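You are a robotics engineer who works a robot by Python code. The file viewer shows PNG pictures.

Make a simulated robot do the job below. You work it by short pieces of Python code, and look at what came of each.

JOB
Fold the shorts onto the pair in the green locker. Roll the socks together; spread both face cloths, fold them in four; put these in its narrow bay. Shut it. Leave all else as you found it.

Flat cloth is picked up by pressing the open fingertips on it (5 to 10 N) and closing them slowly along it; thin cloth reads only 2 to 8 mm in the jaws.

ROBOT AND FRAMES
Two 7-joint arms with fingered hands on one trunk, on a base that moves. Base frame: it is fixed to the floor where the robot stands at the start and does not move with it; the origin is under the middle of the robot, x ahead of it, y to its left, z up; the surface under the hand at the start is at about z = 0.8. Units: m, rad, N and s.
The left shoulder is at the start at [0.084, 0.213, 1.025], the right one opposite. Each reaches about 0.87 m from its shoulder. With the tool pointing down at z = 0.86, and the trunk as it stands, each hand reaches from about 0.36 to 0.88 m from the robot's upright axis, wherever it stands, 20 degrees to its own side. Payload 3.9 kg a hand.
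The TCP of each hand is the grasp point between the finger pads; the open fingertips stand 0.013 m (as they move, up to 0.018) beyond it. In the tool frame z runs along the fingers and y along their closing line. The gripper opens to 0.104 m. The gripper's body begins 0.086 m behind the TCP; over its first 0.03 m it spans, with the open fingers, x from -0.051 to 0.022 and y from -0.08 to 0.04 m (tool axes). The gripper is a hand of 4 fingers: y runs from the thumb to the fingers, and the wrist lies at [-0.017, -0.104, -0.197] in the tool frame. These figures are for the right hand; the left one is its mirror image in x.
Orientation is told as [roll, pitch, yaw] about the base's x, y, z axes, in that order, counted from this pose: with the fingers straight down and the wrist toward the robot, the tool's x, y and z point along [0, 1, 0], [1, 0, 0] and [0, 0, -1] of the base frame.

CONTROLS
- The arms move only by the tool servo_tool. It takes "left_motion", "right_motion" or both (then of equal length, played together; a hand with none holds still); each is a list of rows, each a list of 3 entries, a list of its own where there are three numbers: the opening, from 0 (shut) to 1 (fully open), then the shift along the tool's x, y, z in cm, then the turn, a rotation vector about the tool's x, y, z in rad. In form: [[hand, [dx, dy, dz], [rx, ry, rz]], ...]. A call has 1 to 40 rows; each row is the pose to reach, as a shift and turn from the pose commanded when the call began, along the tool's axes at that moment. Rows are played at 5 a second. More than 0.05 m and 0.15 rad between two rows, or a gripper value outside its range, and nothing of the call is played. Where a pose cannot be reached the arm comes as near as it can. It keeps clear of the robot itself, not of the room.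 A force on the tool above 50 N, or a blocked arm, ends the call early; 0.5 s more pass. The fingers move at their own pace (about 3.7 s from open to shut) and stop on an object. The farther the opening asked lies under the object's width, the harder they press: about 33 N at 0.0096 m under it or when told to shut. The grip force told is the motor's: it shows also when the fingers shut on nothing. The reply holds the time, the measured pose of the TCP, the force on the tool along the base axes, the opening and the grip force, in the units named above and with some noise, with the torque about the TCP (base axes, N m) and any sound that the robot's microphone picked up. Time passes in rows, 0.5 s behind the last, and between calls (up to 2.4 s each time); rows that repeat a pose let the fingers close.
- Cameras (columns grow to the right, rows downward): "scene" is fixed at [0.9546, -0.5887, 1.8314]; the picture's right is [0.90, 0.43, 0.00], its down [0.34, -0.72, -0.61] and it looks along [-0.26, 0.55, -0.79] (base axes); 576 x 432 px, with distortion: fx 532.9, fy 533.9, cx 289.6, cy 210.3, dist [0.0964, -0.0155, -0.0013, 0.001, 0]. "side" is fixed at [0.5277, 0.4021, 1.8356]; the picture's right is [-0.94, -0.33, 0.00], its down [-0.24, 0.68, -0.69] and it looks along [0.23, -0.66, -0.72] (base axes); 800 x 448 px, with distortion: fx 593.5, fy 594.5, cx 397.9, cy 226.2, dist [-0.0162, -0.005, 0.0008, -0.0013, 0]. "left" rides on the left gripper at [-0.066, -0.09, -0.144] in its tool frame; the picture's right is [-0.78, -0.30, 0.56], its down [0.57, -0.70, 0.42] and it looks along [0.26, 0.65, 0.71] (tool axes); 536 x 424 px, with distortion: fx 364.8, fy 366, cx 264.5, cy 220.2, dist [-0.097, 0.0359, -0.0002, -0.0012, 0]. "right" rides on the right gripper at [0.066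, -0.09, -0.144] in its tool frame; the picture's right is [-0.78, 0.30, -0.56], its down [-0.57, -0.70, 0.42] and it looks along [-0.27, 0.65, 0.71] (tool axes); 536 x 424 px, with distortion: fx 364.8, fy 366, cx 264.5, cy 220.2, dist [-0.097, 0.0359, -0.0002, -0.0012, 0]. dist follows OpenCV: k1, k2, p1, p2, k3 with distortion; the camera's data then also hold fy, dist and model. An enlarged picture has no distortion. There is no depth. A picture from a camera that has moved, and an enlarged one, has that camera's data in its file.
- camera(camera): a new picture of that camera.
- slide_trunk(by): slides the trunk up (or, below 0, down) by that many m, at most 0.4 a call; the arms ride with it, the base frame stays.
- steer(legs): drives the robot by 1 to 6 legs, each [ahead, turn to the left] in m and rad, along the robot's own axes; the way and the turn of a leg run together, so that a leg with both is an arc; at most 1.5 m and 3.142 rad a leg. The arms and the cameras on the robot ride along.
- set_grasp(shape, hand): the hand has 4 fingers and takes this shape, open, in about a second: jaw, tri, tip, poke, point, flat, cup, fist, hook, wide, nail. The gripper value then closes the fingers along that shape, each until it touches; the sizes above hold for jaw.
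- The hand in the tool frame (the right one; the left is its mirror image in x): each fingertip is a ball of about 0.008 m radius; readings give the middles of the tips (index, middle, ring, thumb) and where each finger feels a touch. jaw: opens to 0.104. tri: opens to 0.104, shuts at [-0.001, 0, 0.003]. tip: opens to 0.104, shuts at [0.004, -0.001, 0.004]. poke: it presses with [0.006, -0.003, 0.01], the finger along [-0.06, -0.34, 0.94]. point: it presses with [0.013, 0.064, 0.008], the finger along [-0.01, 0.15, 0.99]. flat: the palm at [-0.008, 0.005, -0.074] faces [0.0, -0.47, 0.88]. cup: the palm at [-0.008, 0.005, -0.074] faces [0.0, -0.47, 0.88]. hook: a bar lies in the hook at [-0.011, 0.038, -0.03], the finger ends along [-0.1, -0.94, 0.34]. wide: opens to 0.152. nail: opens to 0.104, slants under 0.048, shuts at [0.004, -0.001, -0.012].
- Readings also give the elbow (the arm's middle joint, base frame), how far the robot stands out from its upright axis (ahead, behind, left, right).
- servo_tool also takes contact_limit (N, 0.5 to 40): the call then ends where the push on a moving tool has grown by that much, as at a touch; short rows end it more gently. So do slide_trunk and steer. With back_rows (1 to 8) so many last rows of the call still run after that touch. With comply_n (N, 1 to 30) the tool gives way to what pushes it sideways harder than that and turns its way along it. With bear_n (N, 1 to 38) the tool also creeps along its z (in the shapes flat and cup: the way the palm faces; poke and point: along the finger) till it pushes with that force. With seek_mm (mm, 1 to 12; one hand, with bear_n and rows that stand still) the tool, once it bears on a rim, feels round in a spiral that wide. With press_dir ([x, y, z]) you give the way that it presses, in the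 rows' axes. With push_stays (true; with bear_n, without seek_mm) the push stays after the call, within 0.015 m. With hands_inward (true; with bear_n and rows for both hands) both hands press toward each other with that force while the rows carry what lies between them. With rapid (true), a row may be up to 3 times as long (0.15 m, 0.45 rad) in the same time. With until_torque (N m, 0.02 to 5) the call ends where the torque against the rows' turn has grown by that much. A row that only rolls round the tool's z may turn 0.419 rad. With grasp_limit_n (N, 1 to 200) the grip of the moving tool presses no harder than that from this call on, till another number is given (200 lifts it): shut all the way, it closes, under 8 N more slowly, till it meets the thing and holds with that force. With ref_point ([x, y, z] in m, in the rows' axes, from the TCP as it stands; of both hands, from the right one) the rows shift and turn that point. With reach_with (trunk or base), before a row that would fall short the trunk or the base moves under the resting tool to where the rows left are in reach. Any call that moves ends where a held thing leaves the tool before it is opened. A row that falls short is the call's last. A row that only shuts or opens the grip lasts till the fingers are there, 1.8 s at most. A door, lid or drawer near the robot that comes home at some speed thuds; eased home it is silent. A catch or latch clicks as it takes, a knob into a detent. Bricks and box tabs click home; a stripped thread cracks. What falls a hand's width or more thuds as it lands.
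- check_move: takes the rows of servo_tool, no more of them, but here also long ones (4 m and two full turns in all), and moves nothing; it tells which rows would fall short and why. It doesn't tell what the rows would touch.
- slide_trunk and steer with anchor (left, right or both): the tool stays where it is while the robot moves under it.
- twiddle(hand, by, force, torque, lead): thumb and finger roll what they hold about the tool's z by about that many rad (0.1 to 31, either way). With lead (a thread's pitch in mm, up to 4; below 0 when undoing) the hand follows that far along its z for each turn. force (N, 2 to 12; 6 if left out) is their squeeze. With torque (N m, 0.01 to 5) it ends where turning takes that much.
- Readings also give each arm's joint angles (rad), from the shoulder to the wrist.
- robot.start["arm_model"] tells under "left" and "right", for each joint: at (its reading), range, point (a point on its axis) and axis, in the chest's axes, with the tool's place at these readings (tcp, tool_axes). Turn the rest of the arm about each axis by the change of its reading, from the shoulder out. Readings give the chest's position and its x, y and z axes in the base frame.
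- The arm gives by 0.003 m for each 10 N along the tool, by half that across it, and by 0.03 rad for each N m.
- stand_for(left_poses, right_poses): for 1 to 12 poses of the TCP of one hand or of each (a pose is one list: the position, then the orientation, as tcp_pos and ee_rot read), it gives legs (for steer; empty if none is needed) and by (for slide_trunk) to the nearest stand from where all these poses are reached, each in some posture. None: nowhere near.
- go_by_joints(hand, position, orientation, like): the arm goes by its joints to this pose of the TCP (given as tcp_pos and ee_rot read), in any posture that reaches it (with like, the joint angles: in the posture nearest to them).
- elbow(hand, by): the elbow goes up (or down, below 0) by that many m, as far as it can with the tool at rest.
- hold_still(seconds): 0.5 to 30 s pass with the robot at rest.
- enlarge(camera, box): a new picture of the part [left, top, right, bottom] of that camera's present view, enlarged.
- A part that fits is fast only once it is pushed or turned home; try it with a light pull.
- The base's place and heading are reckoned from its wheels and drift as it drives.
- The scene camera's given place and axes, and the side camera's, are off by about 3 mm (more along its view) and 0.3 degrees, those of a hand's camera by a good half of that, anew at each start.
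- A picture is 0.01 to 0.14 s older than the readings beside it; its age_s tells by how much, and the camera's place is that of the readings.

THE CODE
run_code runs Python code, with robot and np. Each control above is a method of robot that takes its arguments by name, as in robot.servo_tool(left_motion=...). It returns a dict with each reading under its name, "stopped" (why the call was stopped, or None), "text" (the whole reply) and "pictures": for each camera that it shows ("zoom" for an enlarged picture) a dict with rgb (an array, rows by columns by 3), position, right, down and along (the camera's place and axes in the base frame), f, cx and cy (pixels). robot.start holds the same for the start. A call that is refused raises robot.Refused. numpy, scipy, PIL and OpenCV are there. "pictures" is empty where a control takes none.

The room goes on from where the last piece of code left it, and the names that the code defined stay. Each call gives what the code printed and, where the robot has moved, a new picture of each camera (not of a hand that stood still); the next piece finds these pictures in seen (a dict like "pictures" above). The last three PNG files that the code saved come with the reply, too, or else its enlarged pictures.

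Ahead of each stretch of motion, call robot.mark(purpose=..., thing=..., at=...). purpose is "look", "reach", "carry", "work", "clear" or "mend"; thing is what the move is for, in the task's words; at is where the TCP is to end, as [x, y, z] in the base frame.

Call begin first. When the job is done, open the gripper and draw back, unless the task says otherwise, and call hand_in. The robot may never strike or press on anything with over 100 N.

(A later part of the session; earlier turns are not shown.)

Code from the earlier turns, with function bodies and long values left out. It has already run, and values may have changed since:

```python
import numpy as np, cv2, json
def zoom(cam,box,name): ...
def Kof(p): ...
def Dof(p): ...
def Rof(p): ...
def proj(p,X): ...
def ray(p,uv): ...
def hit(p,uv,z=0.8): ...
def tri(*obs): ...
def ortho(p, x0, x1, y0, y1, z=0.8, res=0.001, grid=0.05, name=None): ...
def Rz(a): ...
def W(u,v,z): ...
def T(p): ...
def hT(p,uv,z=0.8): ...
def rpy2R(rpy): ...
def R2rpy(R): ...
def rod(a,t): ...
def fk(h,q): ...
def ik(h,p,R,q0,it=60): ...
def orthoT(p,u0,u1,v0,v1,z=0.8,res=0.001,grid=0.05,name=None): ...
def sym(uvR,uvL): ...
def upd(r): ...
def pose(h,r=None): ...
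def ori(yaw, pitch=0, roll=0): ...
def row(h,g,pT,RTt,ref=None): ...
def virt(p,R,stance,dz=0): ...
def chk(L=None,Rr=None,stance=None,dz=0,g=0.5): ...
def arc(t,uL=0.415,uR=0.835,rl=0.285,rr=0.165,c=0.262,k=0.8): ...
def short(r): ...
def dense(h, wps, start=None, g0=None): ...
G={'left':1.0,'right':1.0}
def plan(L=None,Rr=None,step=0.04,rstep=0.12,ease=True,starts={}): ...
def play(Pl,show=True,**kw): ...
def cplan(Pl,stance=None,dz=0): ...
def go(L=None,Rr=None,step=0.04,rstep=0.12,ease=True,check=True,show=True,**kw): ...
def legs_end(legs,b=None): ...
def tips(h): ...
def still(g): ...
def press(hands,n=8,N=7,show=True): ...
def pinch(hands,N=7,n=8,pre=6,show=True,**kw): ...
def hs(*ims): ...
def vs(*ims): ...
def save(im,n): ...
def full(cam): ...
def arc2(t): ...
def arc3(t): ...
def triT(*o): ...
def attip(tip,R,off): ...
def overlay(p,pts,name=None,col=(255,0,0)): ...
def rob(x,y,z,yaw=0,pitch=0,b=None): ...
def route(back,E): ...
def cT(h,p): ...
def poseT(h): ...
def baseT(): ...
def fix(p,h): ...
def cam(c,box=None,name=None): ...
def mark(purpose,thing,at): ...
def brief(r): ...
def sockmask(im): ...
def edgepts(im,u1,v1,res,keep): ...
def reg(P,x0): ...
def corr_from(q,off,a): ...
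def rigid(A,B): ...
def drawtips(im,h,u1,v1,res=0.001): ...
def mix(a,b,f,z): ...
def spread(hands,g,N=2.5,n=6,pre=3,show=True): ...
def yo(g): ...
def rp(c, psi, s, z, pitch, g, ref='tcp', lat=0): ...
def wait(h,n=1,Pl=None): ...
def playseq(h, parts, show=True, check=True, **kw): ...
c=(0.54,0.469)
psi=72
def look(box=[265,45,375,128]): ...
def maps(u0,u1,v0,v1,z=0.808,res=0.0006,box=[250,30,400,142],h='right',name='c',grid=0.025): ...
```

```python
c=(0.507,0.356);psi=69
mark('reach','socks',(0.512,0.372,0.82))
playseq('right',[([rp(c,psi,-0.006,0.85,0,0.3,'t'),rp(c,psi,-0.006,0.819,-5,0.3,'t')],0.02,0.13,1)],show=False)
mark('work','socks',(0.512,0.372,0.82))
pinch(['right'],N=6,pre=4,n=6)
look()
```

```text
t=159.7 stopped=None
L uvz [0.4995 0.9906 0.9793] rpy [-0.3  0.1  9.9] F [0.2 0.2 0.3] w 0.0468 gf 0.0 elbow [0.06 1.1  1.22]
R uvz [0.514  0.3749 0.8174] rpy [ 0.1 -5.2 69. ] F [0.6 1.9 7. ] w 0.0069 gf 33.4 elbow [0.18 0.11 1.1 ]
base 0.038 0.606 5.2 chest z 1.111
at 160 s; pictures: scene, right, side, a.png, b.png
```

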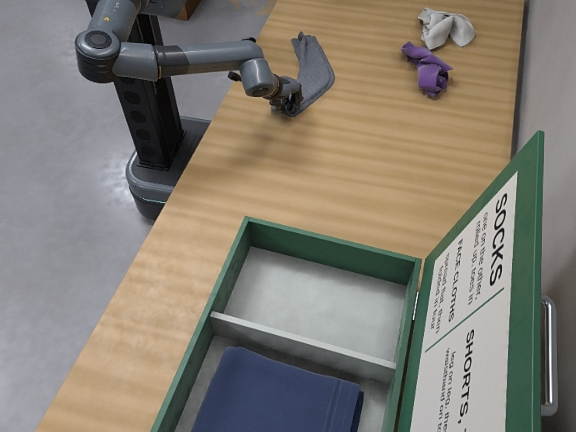

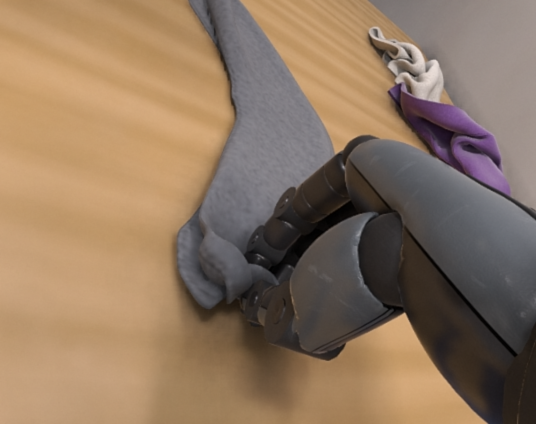

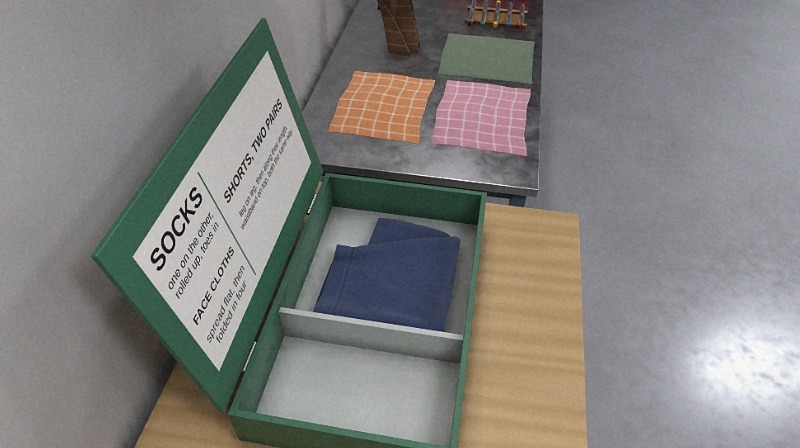

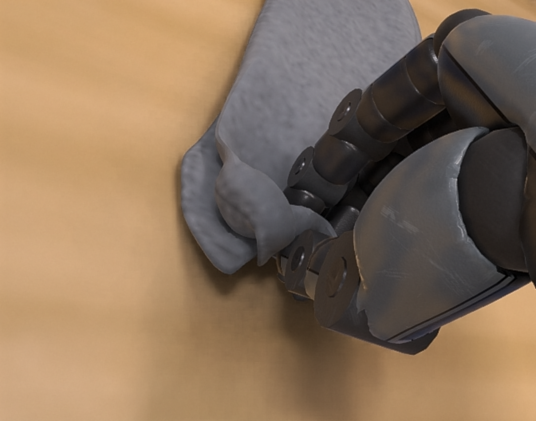

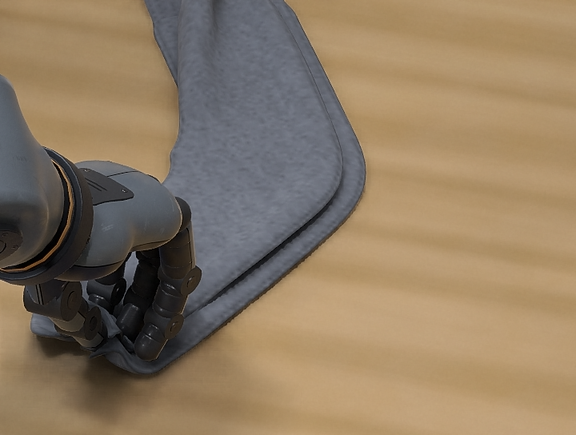

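```python
mark('work','socks',(0.546,0.457,0.84))
playseq('right',[([rp(c,psi,0.022,0.84,6,0),rp(c,psi,0.04,0.868,24,0),rp(c,psi,0.07,0.871,42,0),rp(c,psi,0.098,0.854,52,0),rp(c,psi,0.108,0.84,55,0)],0.014,0.1,1)])
look()
```

```text
t=162.5 stopped=None
L uvz [0.5001 0.9909 0.9792] rpy [-0.3  0.1  9.9] F [0.3 0.3 0.2] w 0.0468 gf 0.0 elbow [0.06 1.1  1.22]
R uvz [0.5451 0.4562 0.8361] rpy [-0.1 55.7 68.6] F [ 1.1 -0.5  1.2] w 0.0030 gf 33.0 elbow [0.4  0.26 1.07]
base 0.038 0.606 5.2 chest z 1.112
at 163 s; pictures: scene, right, side, a.png, b.png
```

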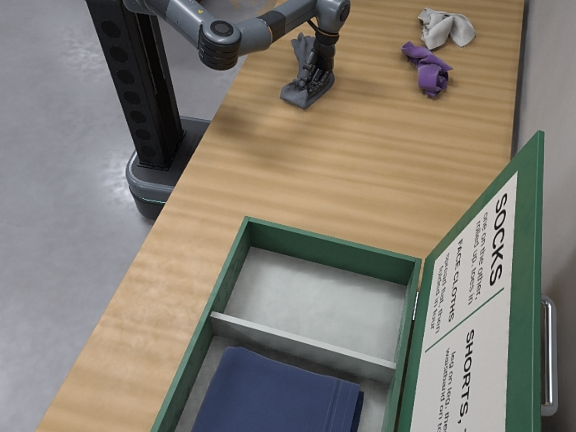

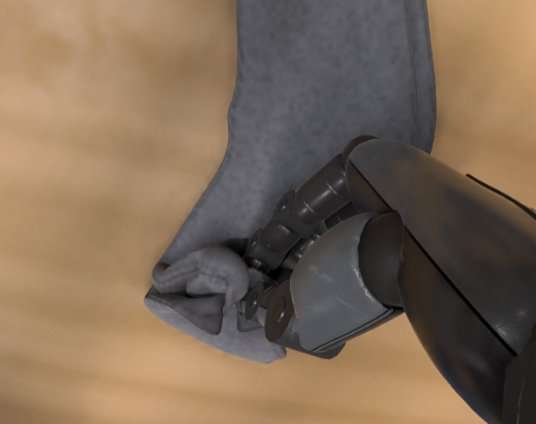

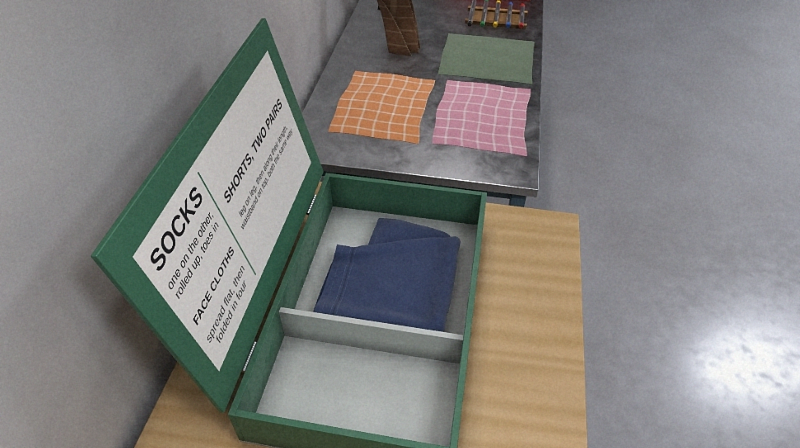

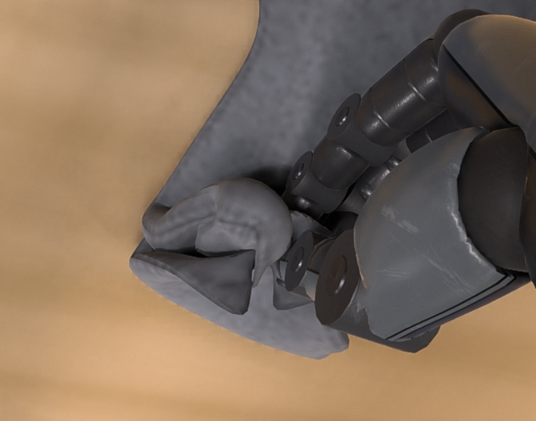

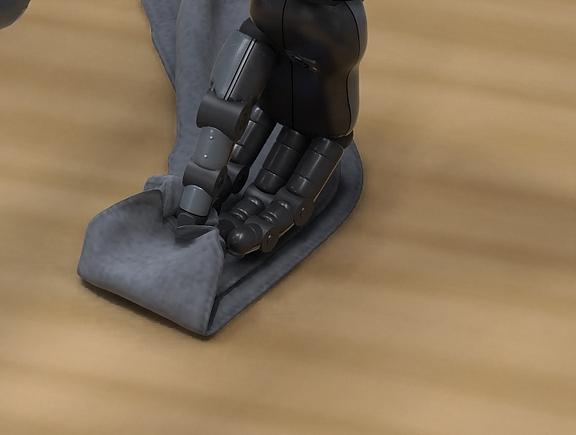

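```python
playseq('right',[([rp(c,psi,0.106,0.841,42,0.12,'t')],0.012,0.08,3),
 ([rp(c,psi,0.108,0.834,20,0.26,'t'),rp(c,psi,0.114,0.824,-2,0.32,'t'),rp(c,psi,0.124,0.821,-8,0.32,'t')],0.008,0.11,5),
 ([rp(c,psi,0.124,0.821,-8,0.32,'t')],0.008,0.11,2),
 ([rp(c,psi,0.12,0.85,-12,0.36,'t'),rp(c,psi,0.05,0.862,-20,0.45,'t')],0.025,0.13,1)])
look();maps(0.425,0.675,0.35,0.65)
```

```text
t=166.9 stopped=None
L uvz [0.4999 0.9905 0.9796] rpy [-0.3  0.1  9.9] F [0.2 0.2 0.3] w 0.0468 gf 0.1 elbow [0.06 1.1  1.22]
R uvz [0.5355 0.4281 0.8751] rpy [  0.  -20.7  69.1] F [-0.2  0.6 -0.6] w 0.0456 gf 0.0 elbow [0.19 0.11 1.13]
base 0.038 0.606 5.2 chest z 1.111
at 167 s; pictures: scene, right, side, a.png, b.png, c.png
```

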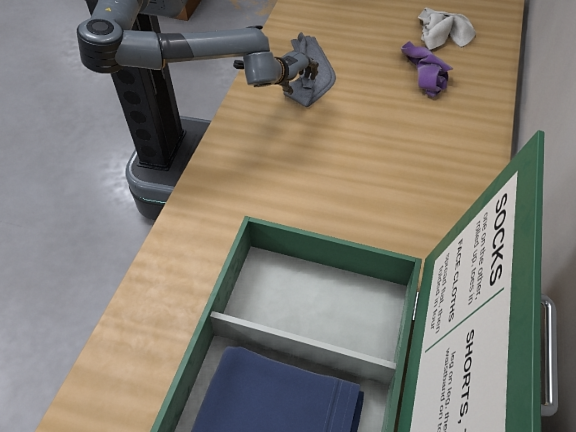

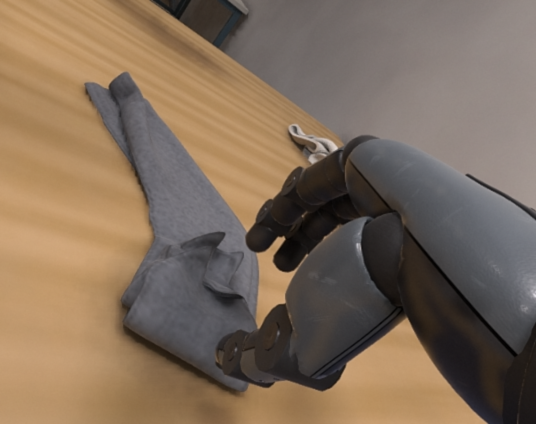

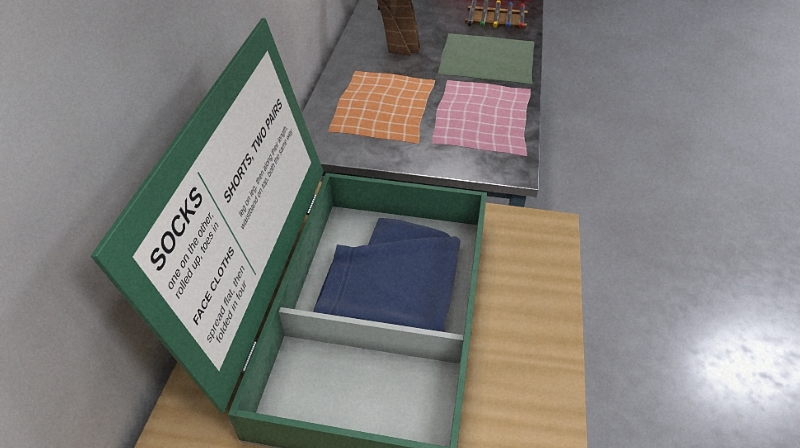

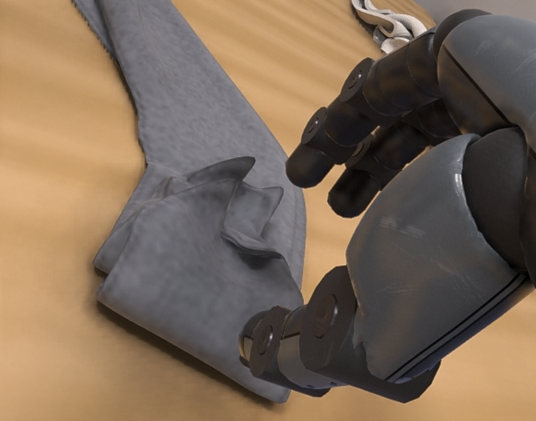

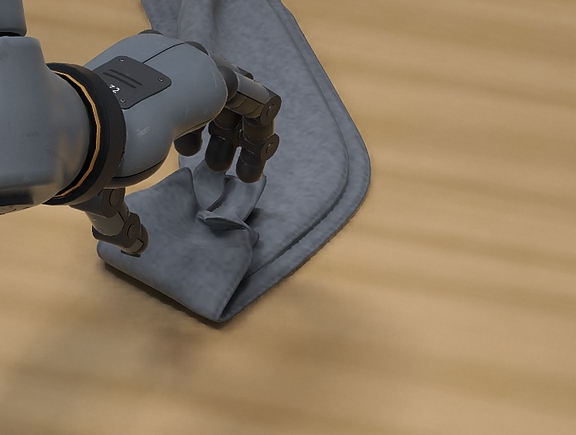

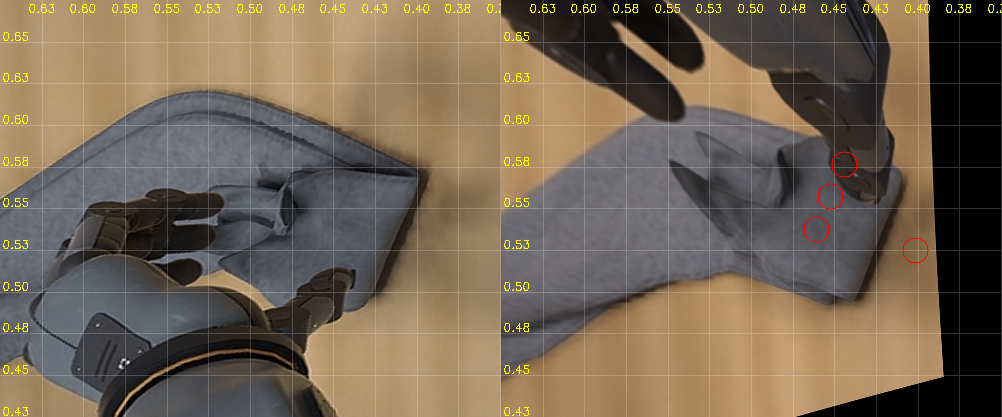

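```python
c=(0.536,0.423);psi=69
mark('reach','socks',(0.542,0.44,0.82))
playseq('right',[([rp(c,psi,-0.012,0.84,-14,0.36,'t'),rp(c,psi,-0.011,0.818,-10,0.36,'t')],0.02,0.13,1)],show=False)
mark('work','socks',(0.542,0.44,0.82))
pinch(['right'],N=6,pre=4,n=6)
look()
```

```text
t=171.9 stopped=None
L uvz [0.4994 0.9909 0.9797] rpy [-0.3  0.1  9.9] F [ 0.6 -0.1  0.5] w 0.0468 gf 0.2 elbow [0.06 1.1  1.22]
R uvz [0.5417 0.4398 0.8192] rpy [ -0.1 -10.3  69.1] F [-0.6  1.6  7. ] w 0.0066 gf 33.1 elbow [0.23 0.12 1.09]
base 0.038 0.606 5.2 chest z 1.111
at 172 s; pictures: scene, right, side, a.png, b.png
```

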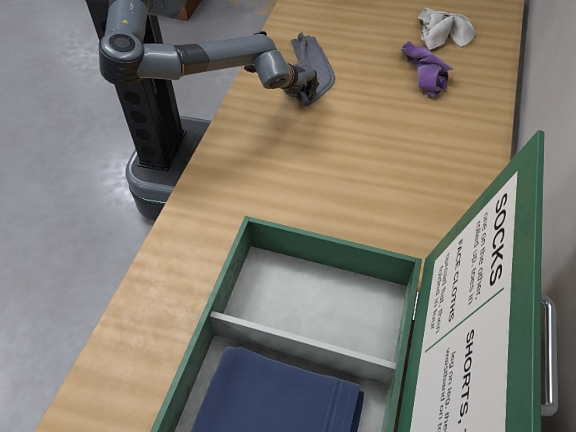

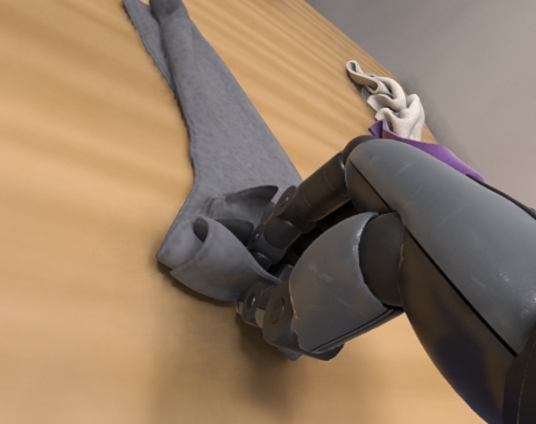

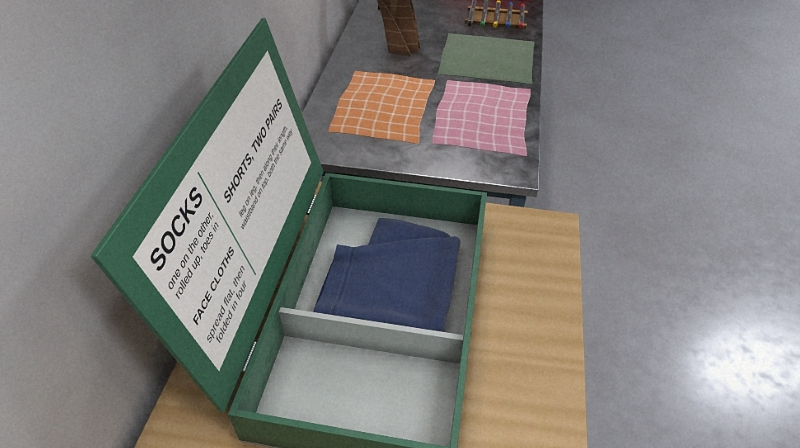

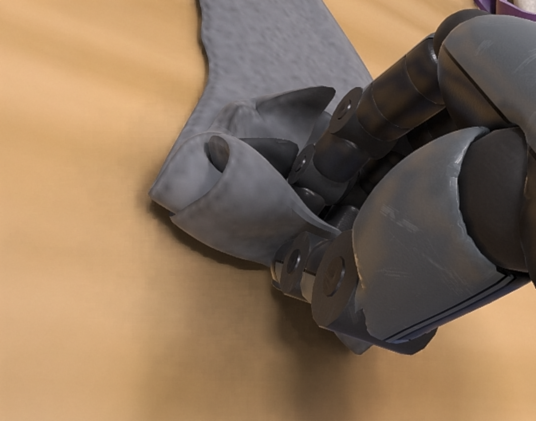

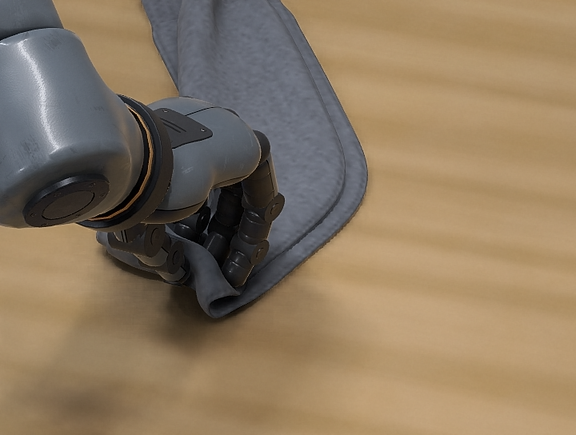

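```python
def flip(D,H,zend,psi0,psi1,p0=-10,p1=55,show=True):
    p,R=poseT('right');c=p[:2];pm=(psi0+psi1)/2;d=np.array([np.cos(np.radians(pm)),np.sin(np.radians(pm))])
    w=[]
    for f,z,pf in((0.02,p[2]+0.45*H,0.25),(0.22,p[2]+H,0.52),(0.56,p[2]+H*1.05,0.8),(0.88,(zend+p[2]+H)/2,0.95),(1,zend,1)):
        w.append((np.r_[c+d*D*f,z],ori(psi0+(psi1-psi0)*min(1,f*1.1),p0+(p1-p0)*pf),0))
    mark('work','socks',w[-1][0])
    playseq('right',[(w,0.014,0.1,1)],show=show)
flip(0.085,0.052,0.845,69,85)
look()
```

```text
t=175.0 stopped=None
L uvz [0.4999 0.9906 0.9795] rpy [-0.3  0.1  9.9] F [ 0.5 -0.3  0.4] w 0.0468 gf 0.0 elbow [0.06 1.1  1.22]
R uvz [0.5612 0.5221 0.8412] rpy [ 0.5 55.6 85.4] F [ 1.  -0.5  1.1] w 0.0024 gf 33.3 elbow [0.42 0.32 1.08]
base 0.038 0.606 5.2 chest z 1.112
at 175 s; pictures: scene, right, side, a.png, b.png
```

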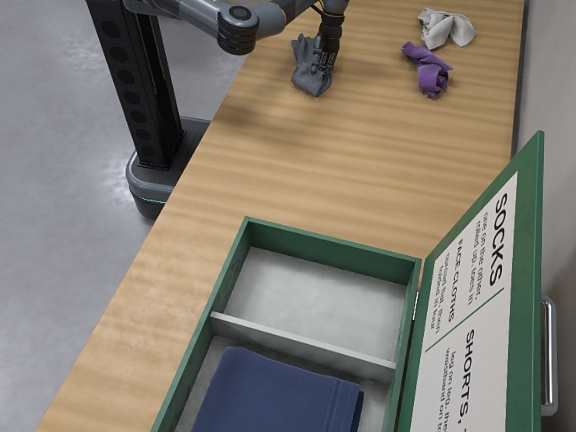

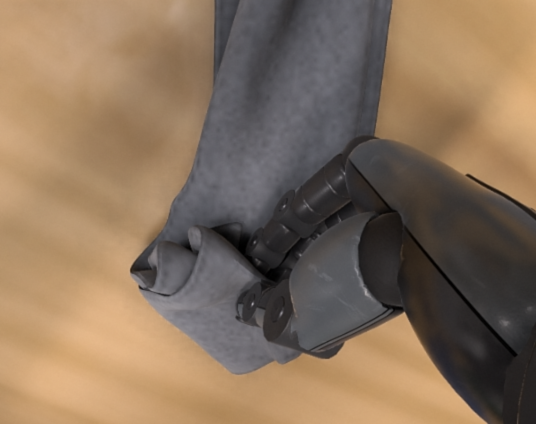

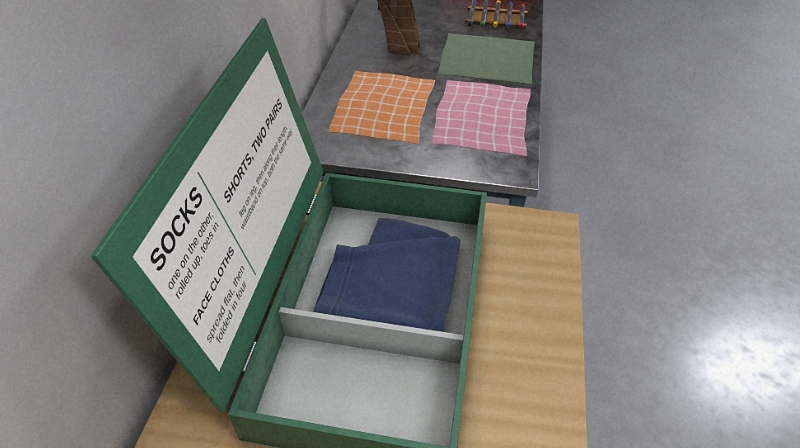

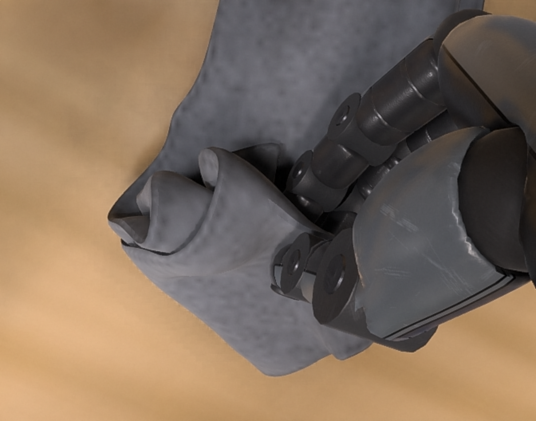

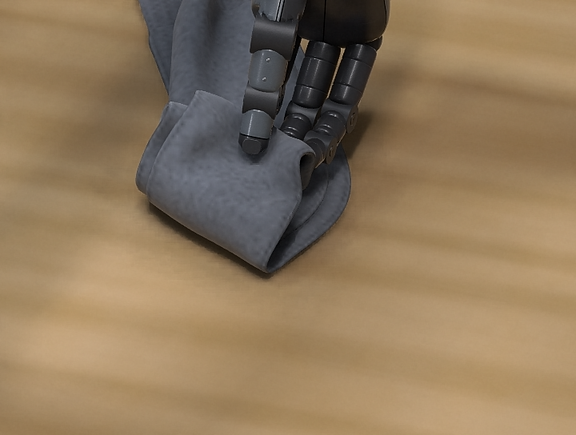

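```python
def settle(zpress,back=0.06,g2=0.45,psi2=None):
    p,R=poseT('right');psi=np.degrees(R2rpy(R))[2];t=tips('right')[3];c=t[:2];z=t[2]
    psi2=psi2 or psi
    playseq('right',[([rp(c,psi,0.002,z-0.002,42,0.14,'t')],0.012,0.08,3),
     ([rp(c,psi,0.004,(z+zpress)/2+0.002,20,0.28,'t'),rp(c,psi,0.008,zpress+0.003,0,0.34,'t'),rp(c,psi,0.012,zpress,-6,0.34,'t')],0.008,0.11,5),
     ([rp(c,psi,0.012,zpress,-6,0.34,'t')],0.008,0.11,1),
     ([rp(c,psi,0.008,zpress+0.03,-10,0.38,'t'),rp(c,psi2,-back,zpress+0.045,-14,g2,'t')],0.025,0.13,1)])
settle(0.827)
look();maps(0.425,0.675,0.4,0.8)
```

```text
t=179.6 stopped=None
L uvz [0.5    0.9905 0.9793] rpy [-0.3  0.1  9.9] F [0.7 0.2 0.3] w 0.0468 gf 0.1 elbow [0.06 1.1  1.22]
R uvz [0.559  0.4864 0.8822] rpy [  0.1 -14.1  85.4] F [-0.5  1.  -0.5] w 0.0465 gf 0.1 elbow [0.27 0.14 1.07]
base 0.038 0.606 5.2 chest z 1.111
at 180 s; pictures: scene, right, side, a.png, b.png, c.png
```

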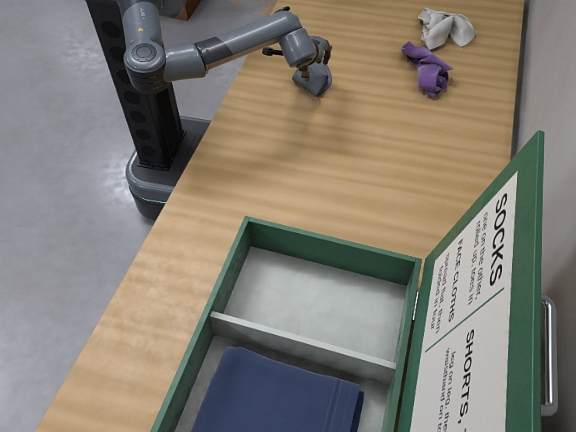

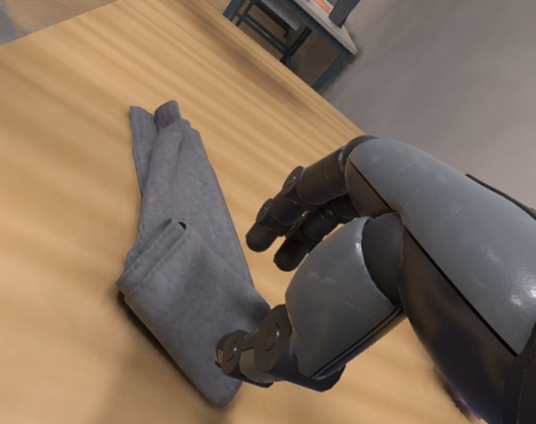

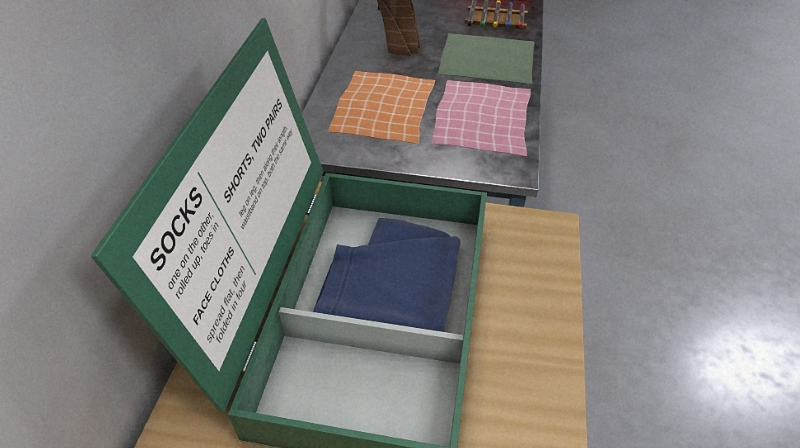

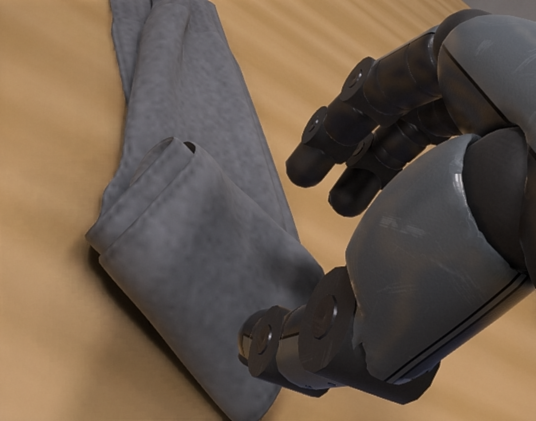

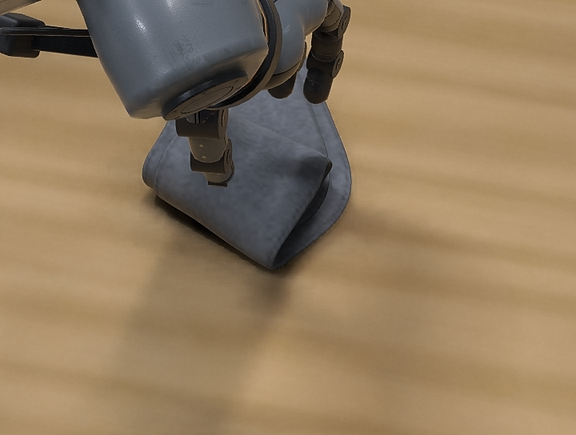

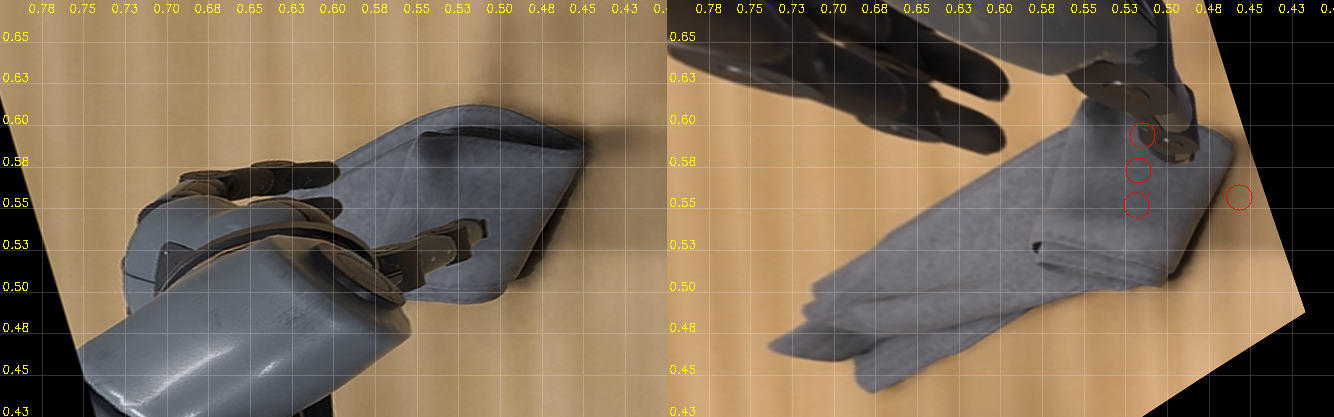

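```python
c=(0.55,0.476);psi=70
mark('reach','socks',(0.557,0.495,0.82))
playseq('right',[([rp(c,psi,-0.014,0.845,-14,0.45,'t'),rp(c,psi,-0.012,0.819,-10,0.45,'t')],0.02,0.13,1)],show=False)
mark('work','socks',(0.557,0.495,0.82))
pinch(['right'],N=6,pre=4,n=7)
look()
```

```text
t=185.4 stopped=None
L uvz [0.4995 0.9911 0.9794] rpy [-0.3  0.1  9.9] F [0.5 0.1 0.6] w 0.0468 gf 0.0 elbow [0.06 1.1  1.22]
R uvz [0.5569 0.4958 0.8233] rpy [ -0.3 -10.7  70.2] F [-0.1  2.1  7.4] w 0.0156 gf 32.9 elbow [0.26 0.14 1.06]
base 0.038 0.606 5.2 chest z 1.111
at 186 s; pictures: scene, right, side, a.png, b.png
```

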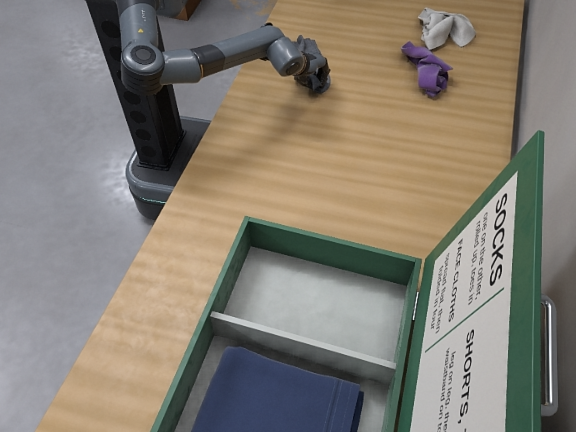

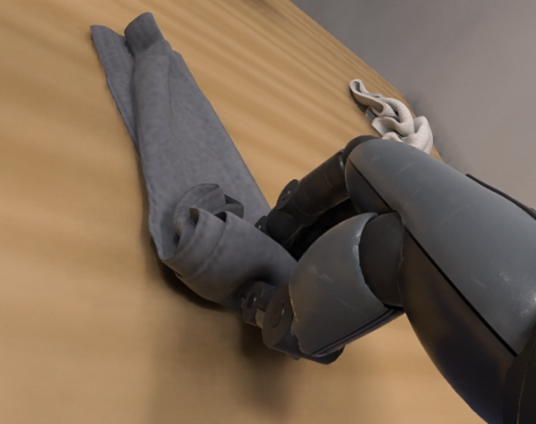

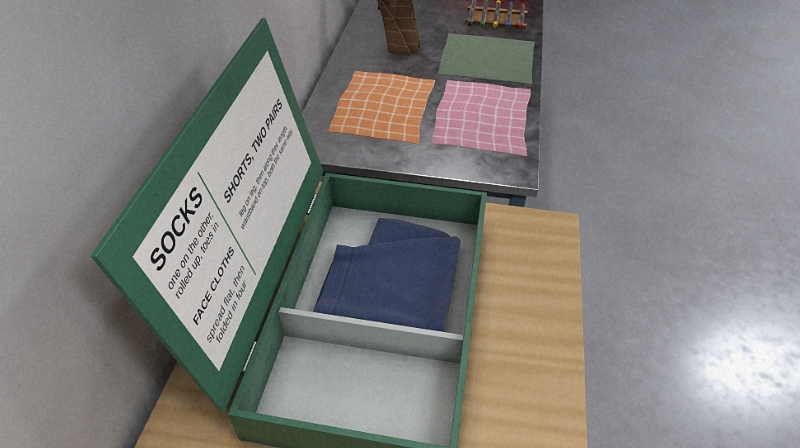

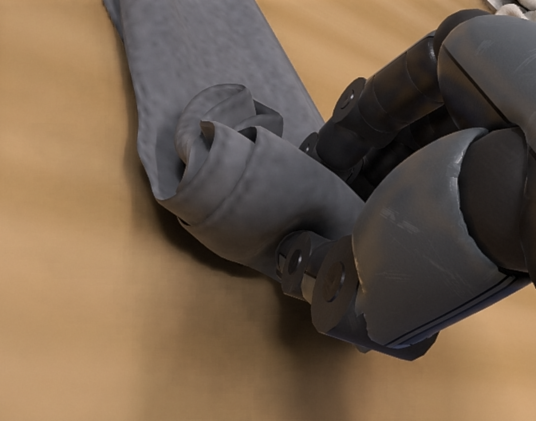

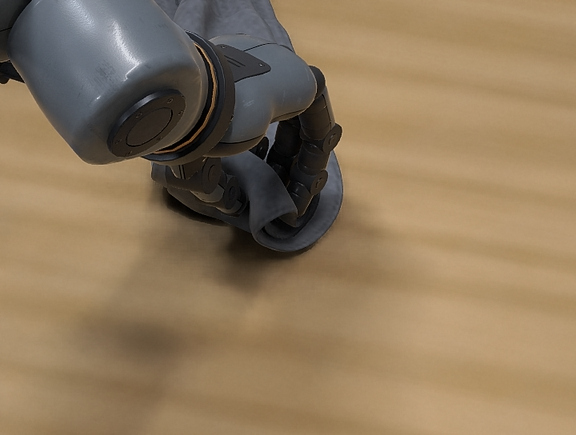

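```python
flip(0.082,0.05,0.85,70,118)
look();maps(0.425,0.675,0.4,0.8)
```

```text
t=189.1 stopped=None
L uvz [0.5003 0.991  0.9793] rpy [-0.3  0.1  9.9] F [ 0.7 -0.2  0.8] w 0.0468 gf 0.0 elbow [0.06 1.1  1.22]
R uvz [0.5514 0.5763 0.8451] rpy [  1.4  55.5 118.9] F [ 0.6 -0.8  0.8] w 0.0075 gf 33.1 elbow [0.43 0.34 1.08]
base 0.038 0.606 5.2 chest z 1.111
at 189 s; pictures: scene, right, side, a.png, b.png, c.png
```

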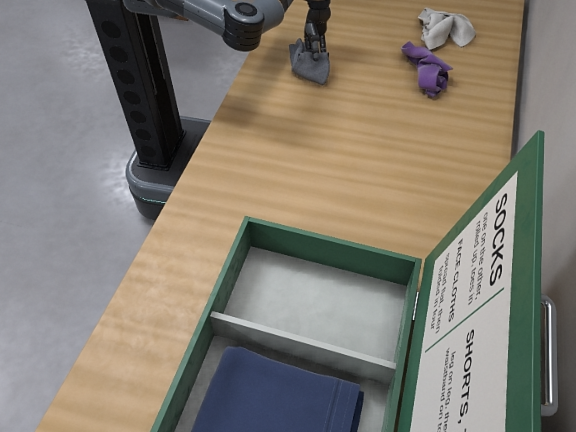

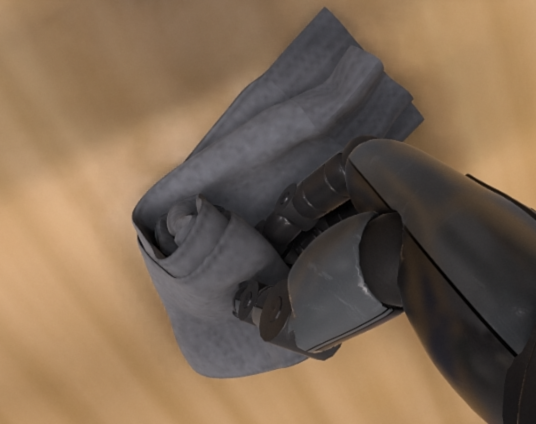

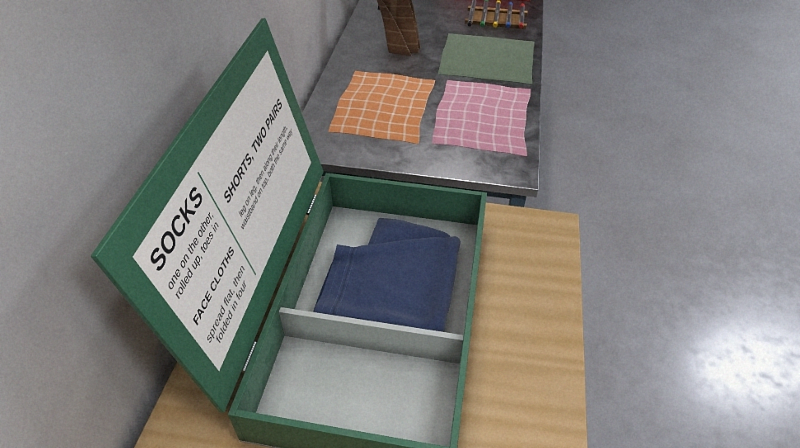

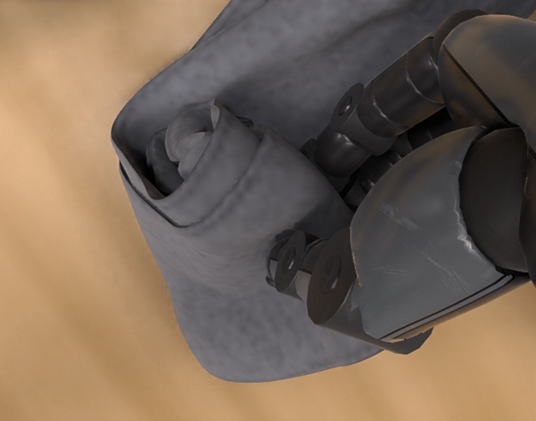

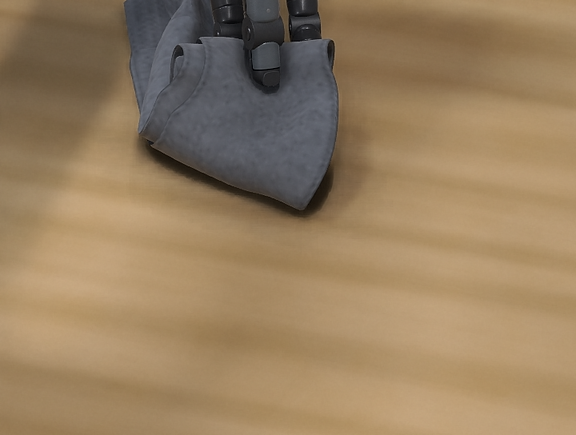

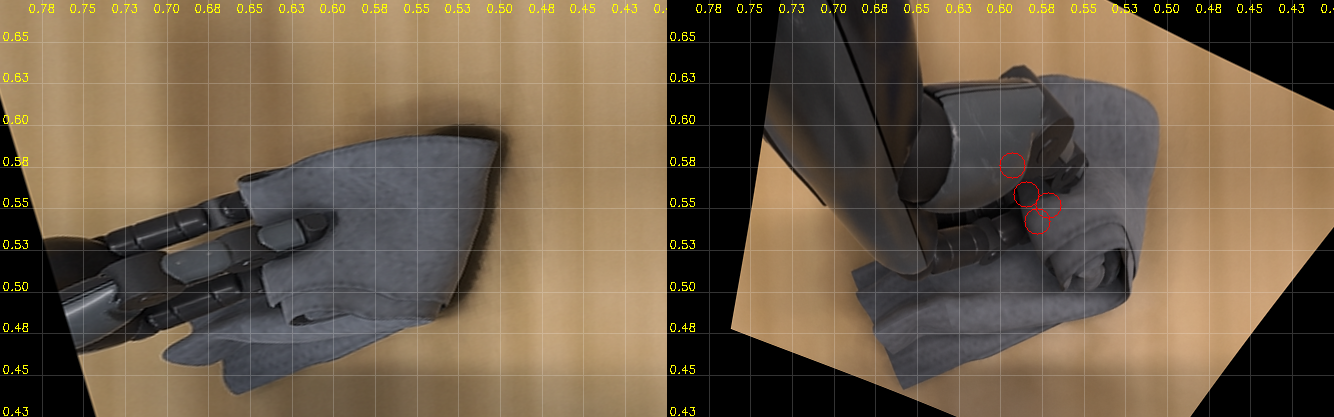

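```python
p,R=poseT('right')
playseq('right',[([(p+[-0.02,-0.003,0.0],ori(116,55),0)],0.008,0.1,2)],show=False)
settle(0.836,back=0.06,g2=0.55,psi2=105)
look();maps(0.425,0.675,0.4,0.8)
```

```text
t=196.5 stopped=None
L uvz [0.5003 0.9908 0.9794] rpy [-0.3  0.1  9.9] F [0.3 0.2 0. ] w 0.0468 gf 0.1 elbow [0.06 1.1  1.22]
R uvz [0.5373 0.5438 0.8929] rpy [ -0.2 -13.8 104.7] F [-0.1  1.  -0.4] w 0.0552 gf 0.1 elbow [0.32 0.18 1.04]
base 0.038 0.606 5.2 chest z 1.111
at 196 s; pictures: scene, right, side, a.png, b.png, c.png
```

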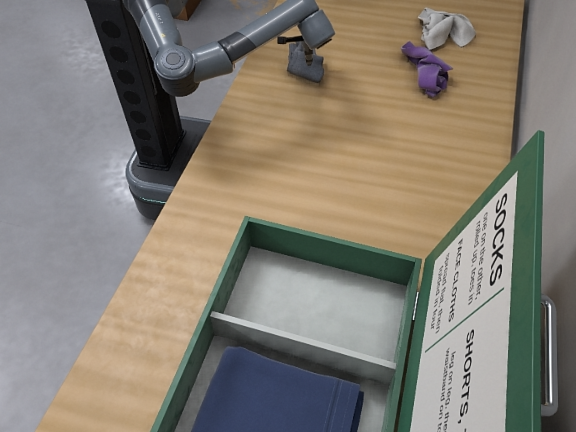

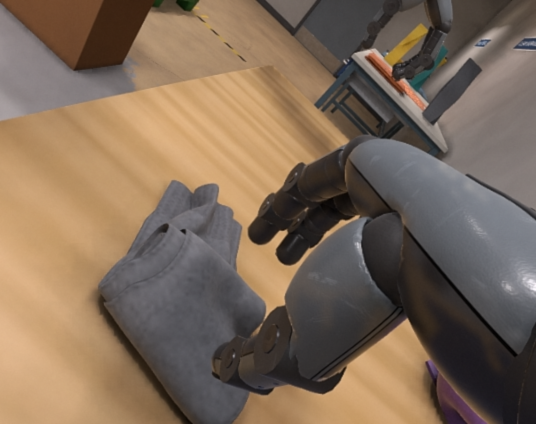

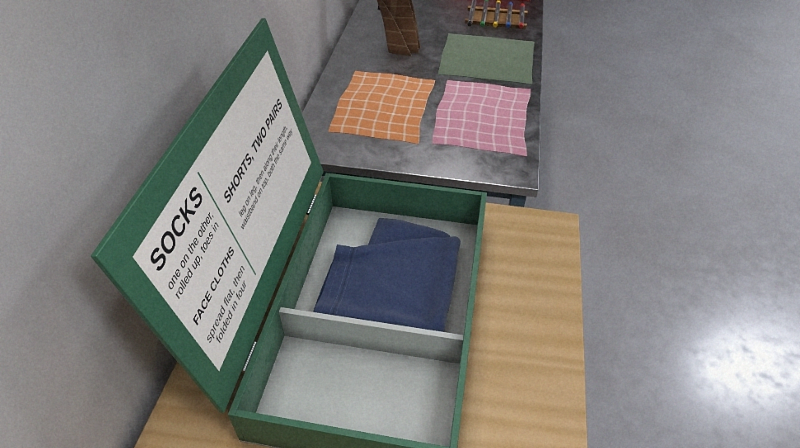

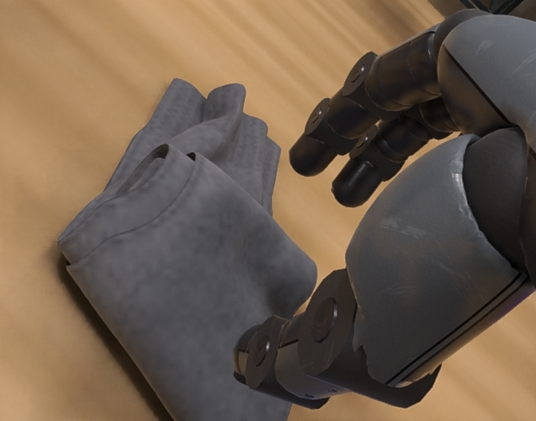

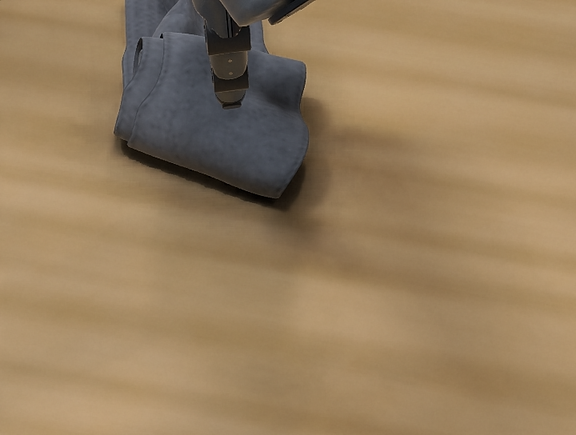

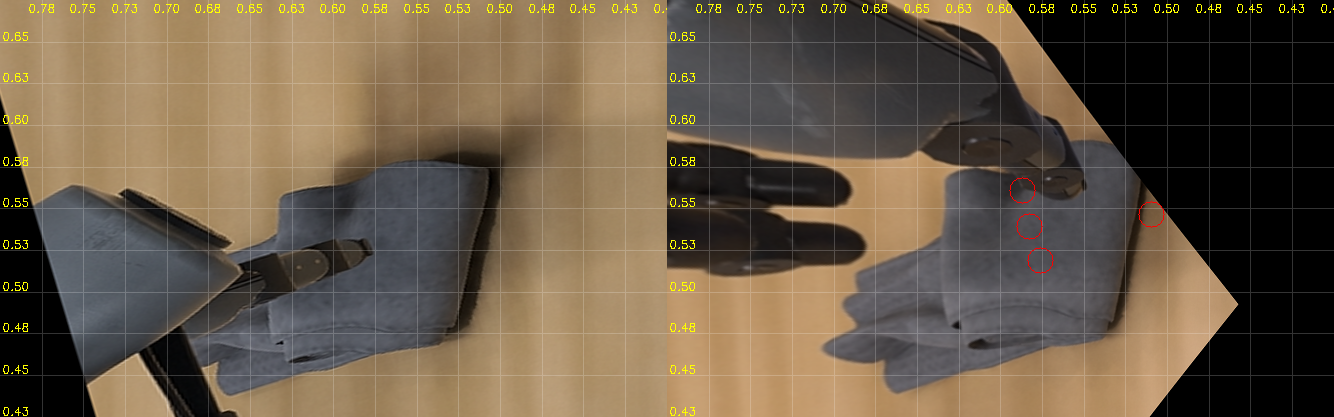

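```python
c=(0.528,0.522);psi=86
mark('reach','socks',(0.53,0.548,0.82))
playseq('right',[([rp(c,psi,-0.016,0.85,-14,0.56,'t'),rp(c,psi,-0.013,0.82,-10,0.56,'t')],0.02,0.13,1)],show=False)
mark('work','socks',(0.53,0.548,0.82))
pinch(['right'],N=6,pre=4,n=8)
look();maps(0.425,0.675,0.4,0.8)
```

```text
t=202.5 stopped=None
L uvz [0.4993 0.9909 0.9796] rpy [-0.3  0.1  9.9] F [ 0.7 -0.1  0.6] w 0.0468 gf 0.1 elbow [0.06 1.1  1.22]
R uvz [0.5298 0.5478 0.8246] rpy [  0.  -10.6  86.2] F [-0.5  2.1  7.8] w 0.0135 gf 32.7 elbow [0.29 0.16 1.03]
base 0.038 0.606 5.2 chest z 1.111
at 203 s; pictures: scene, right, side, a.png, b.png, c.png
```

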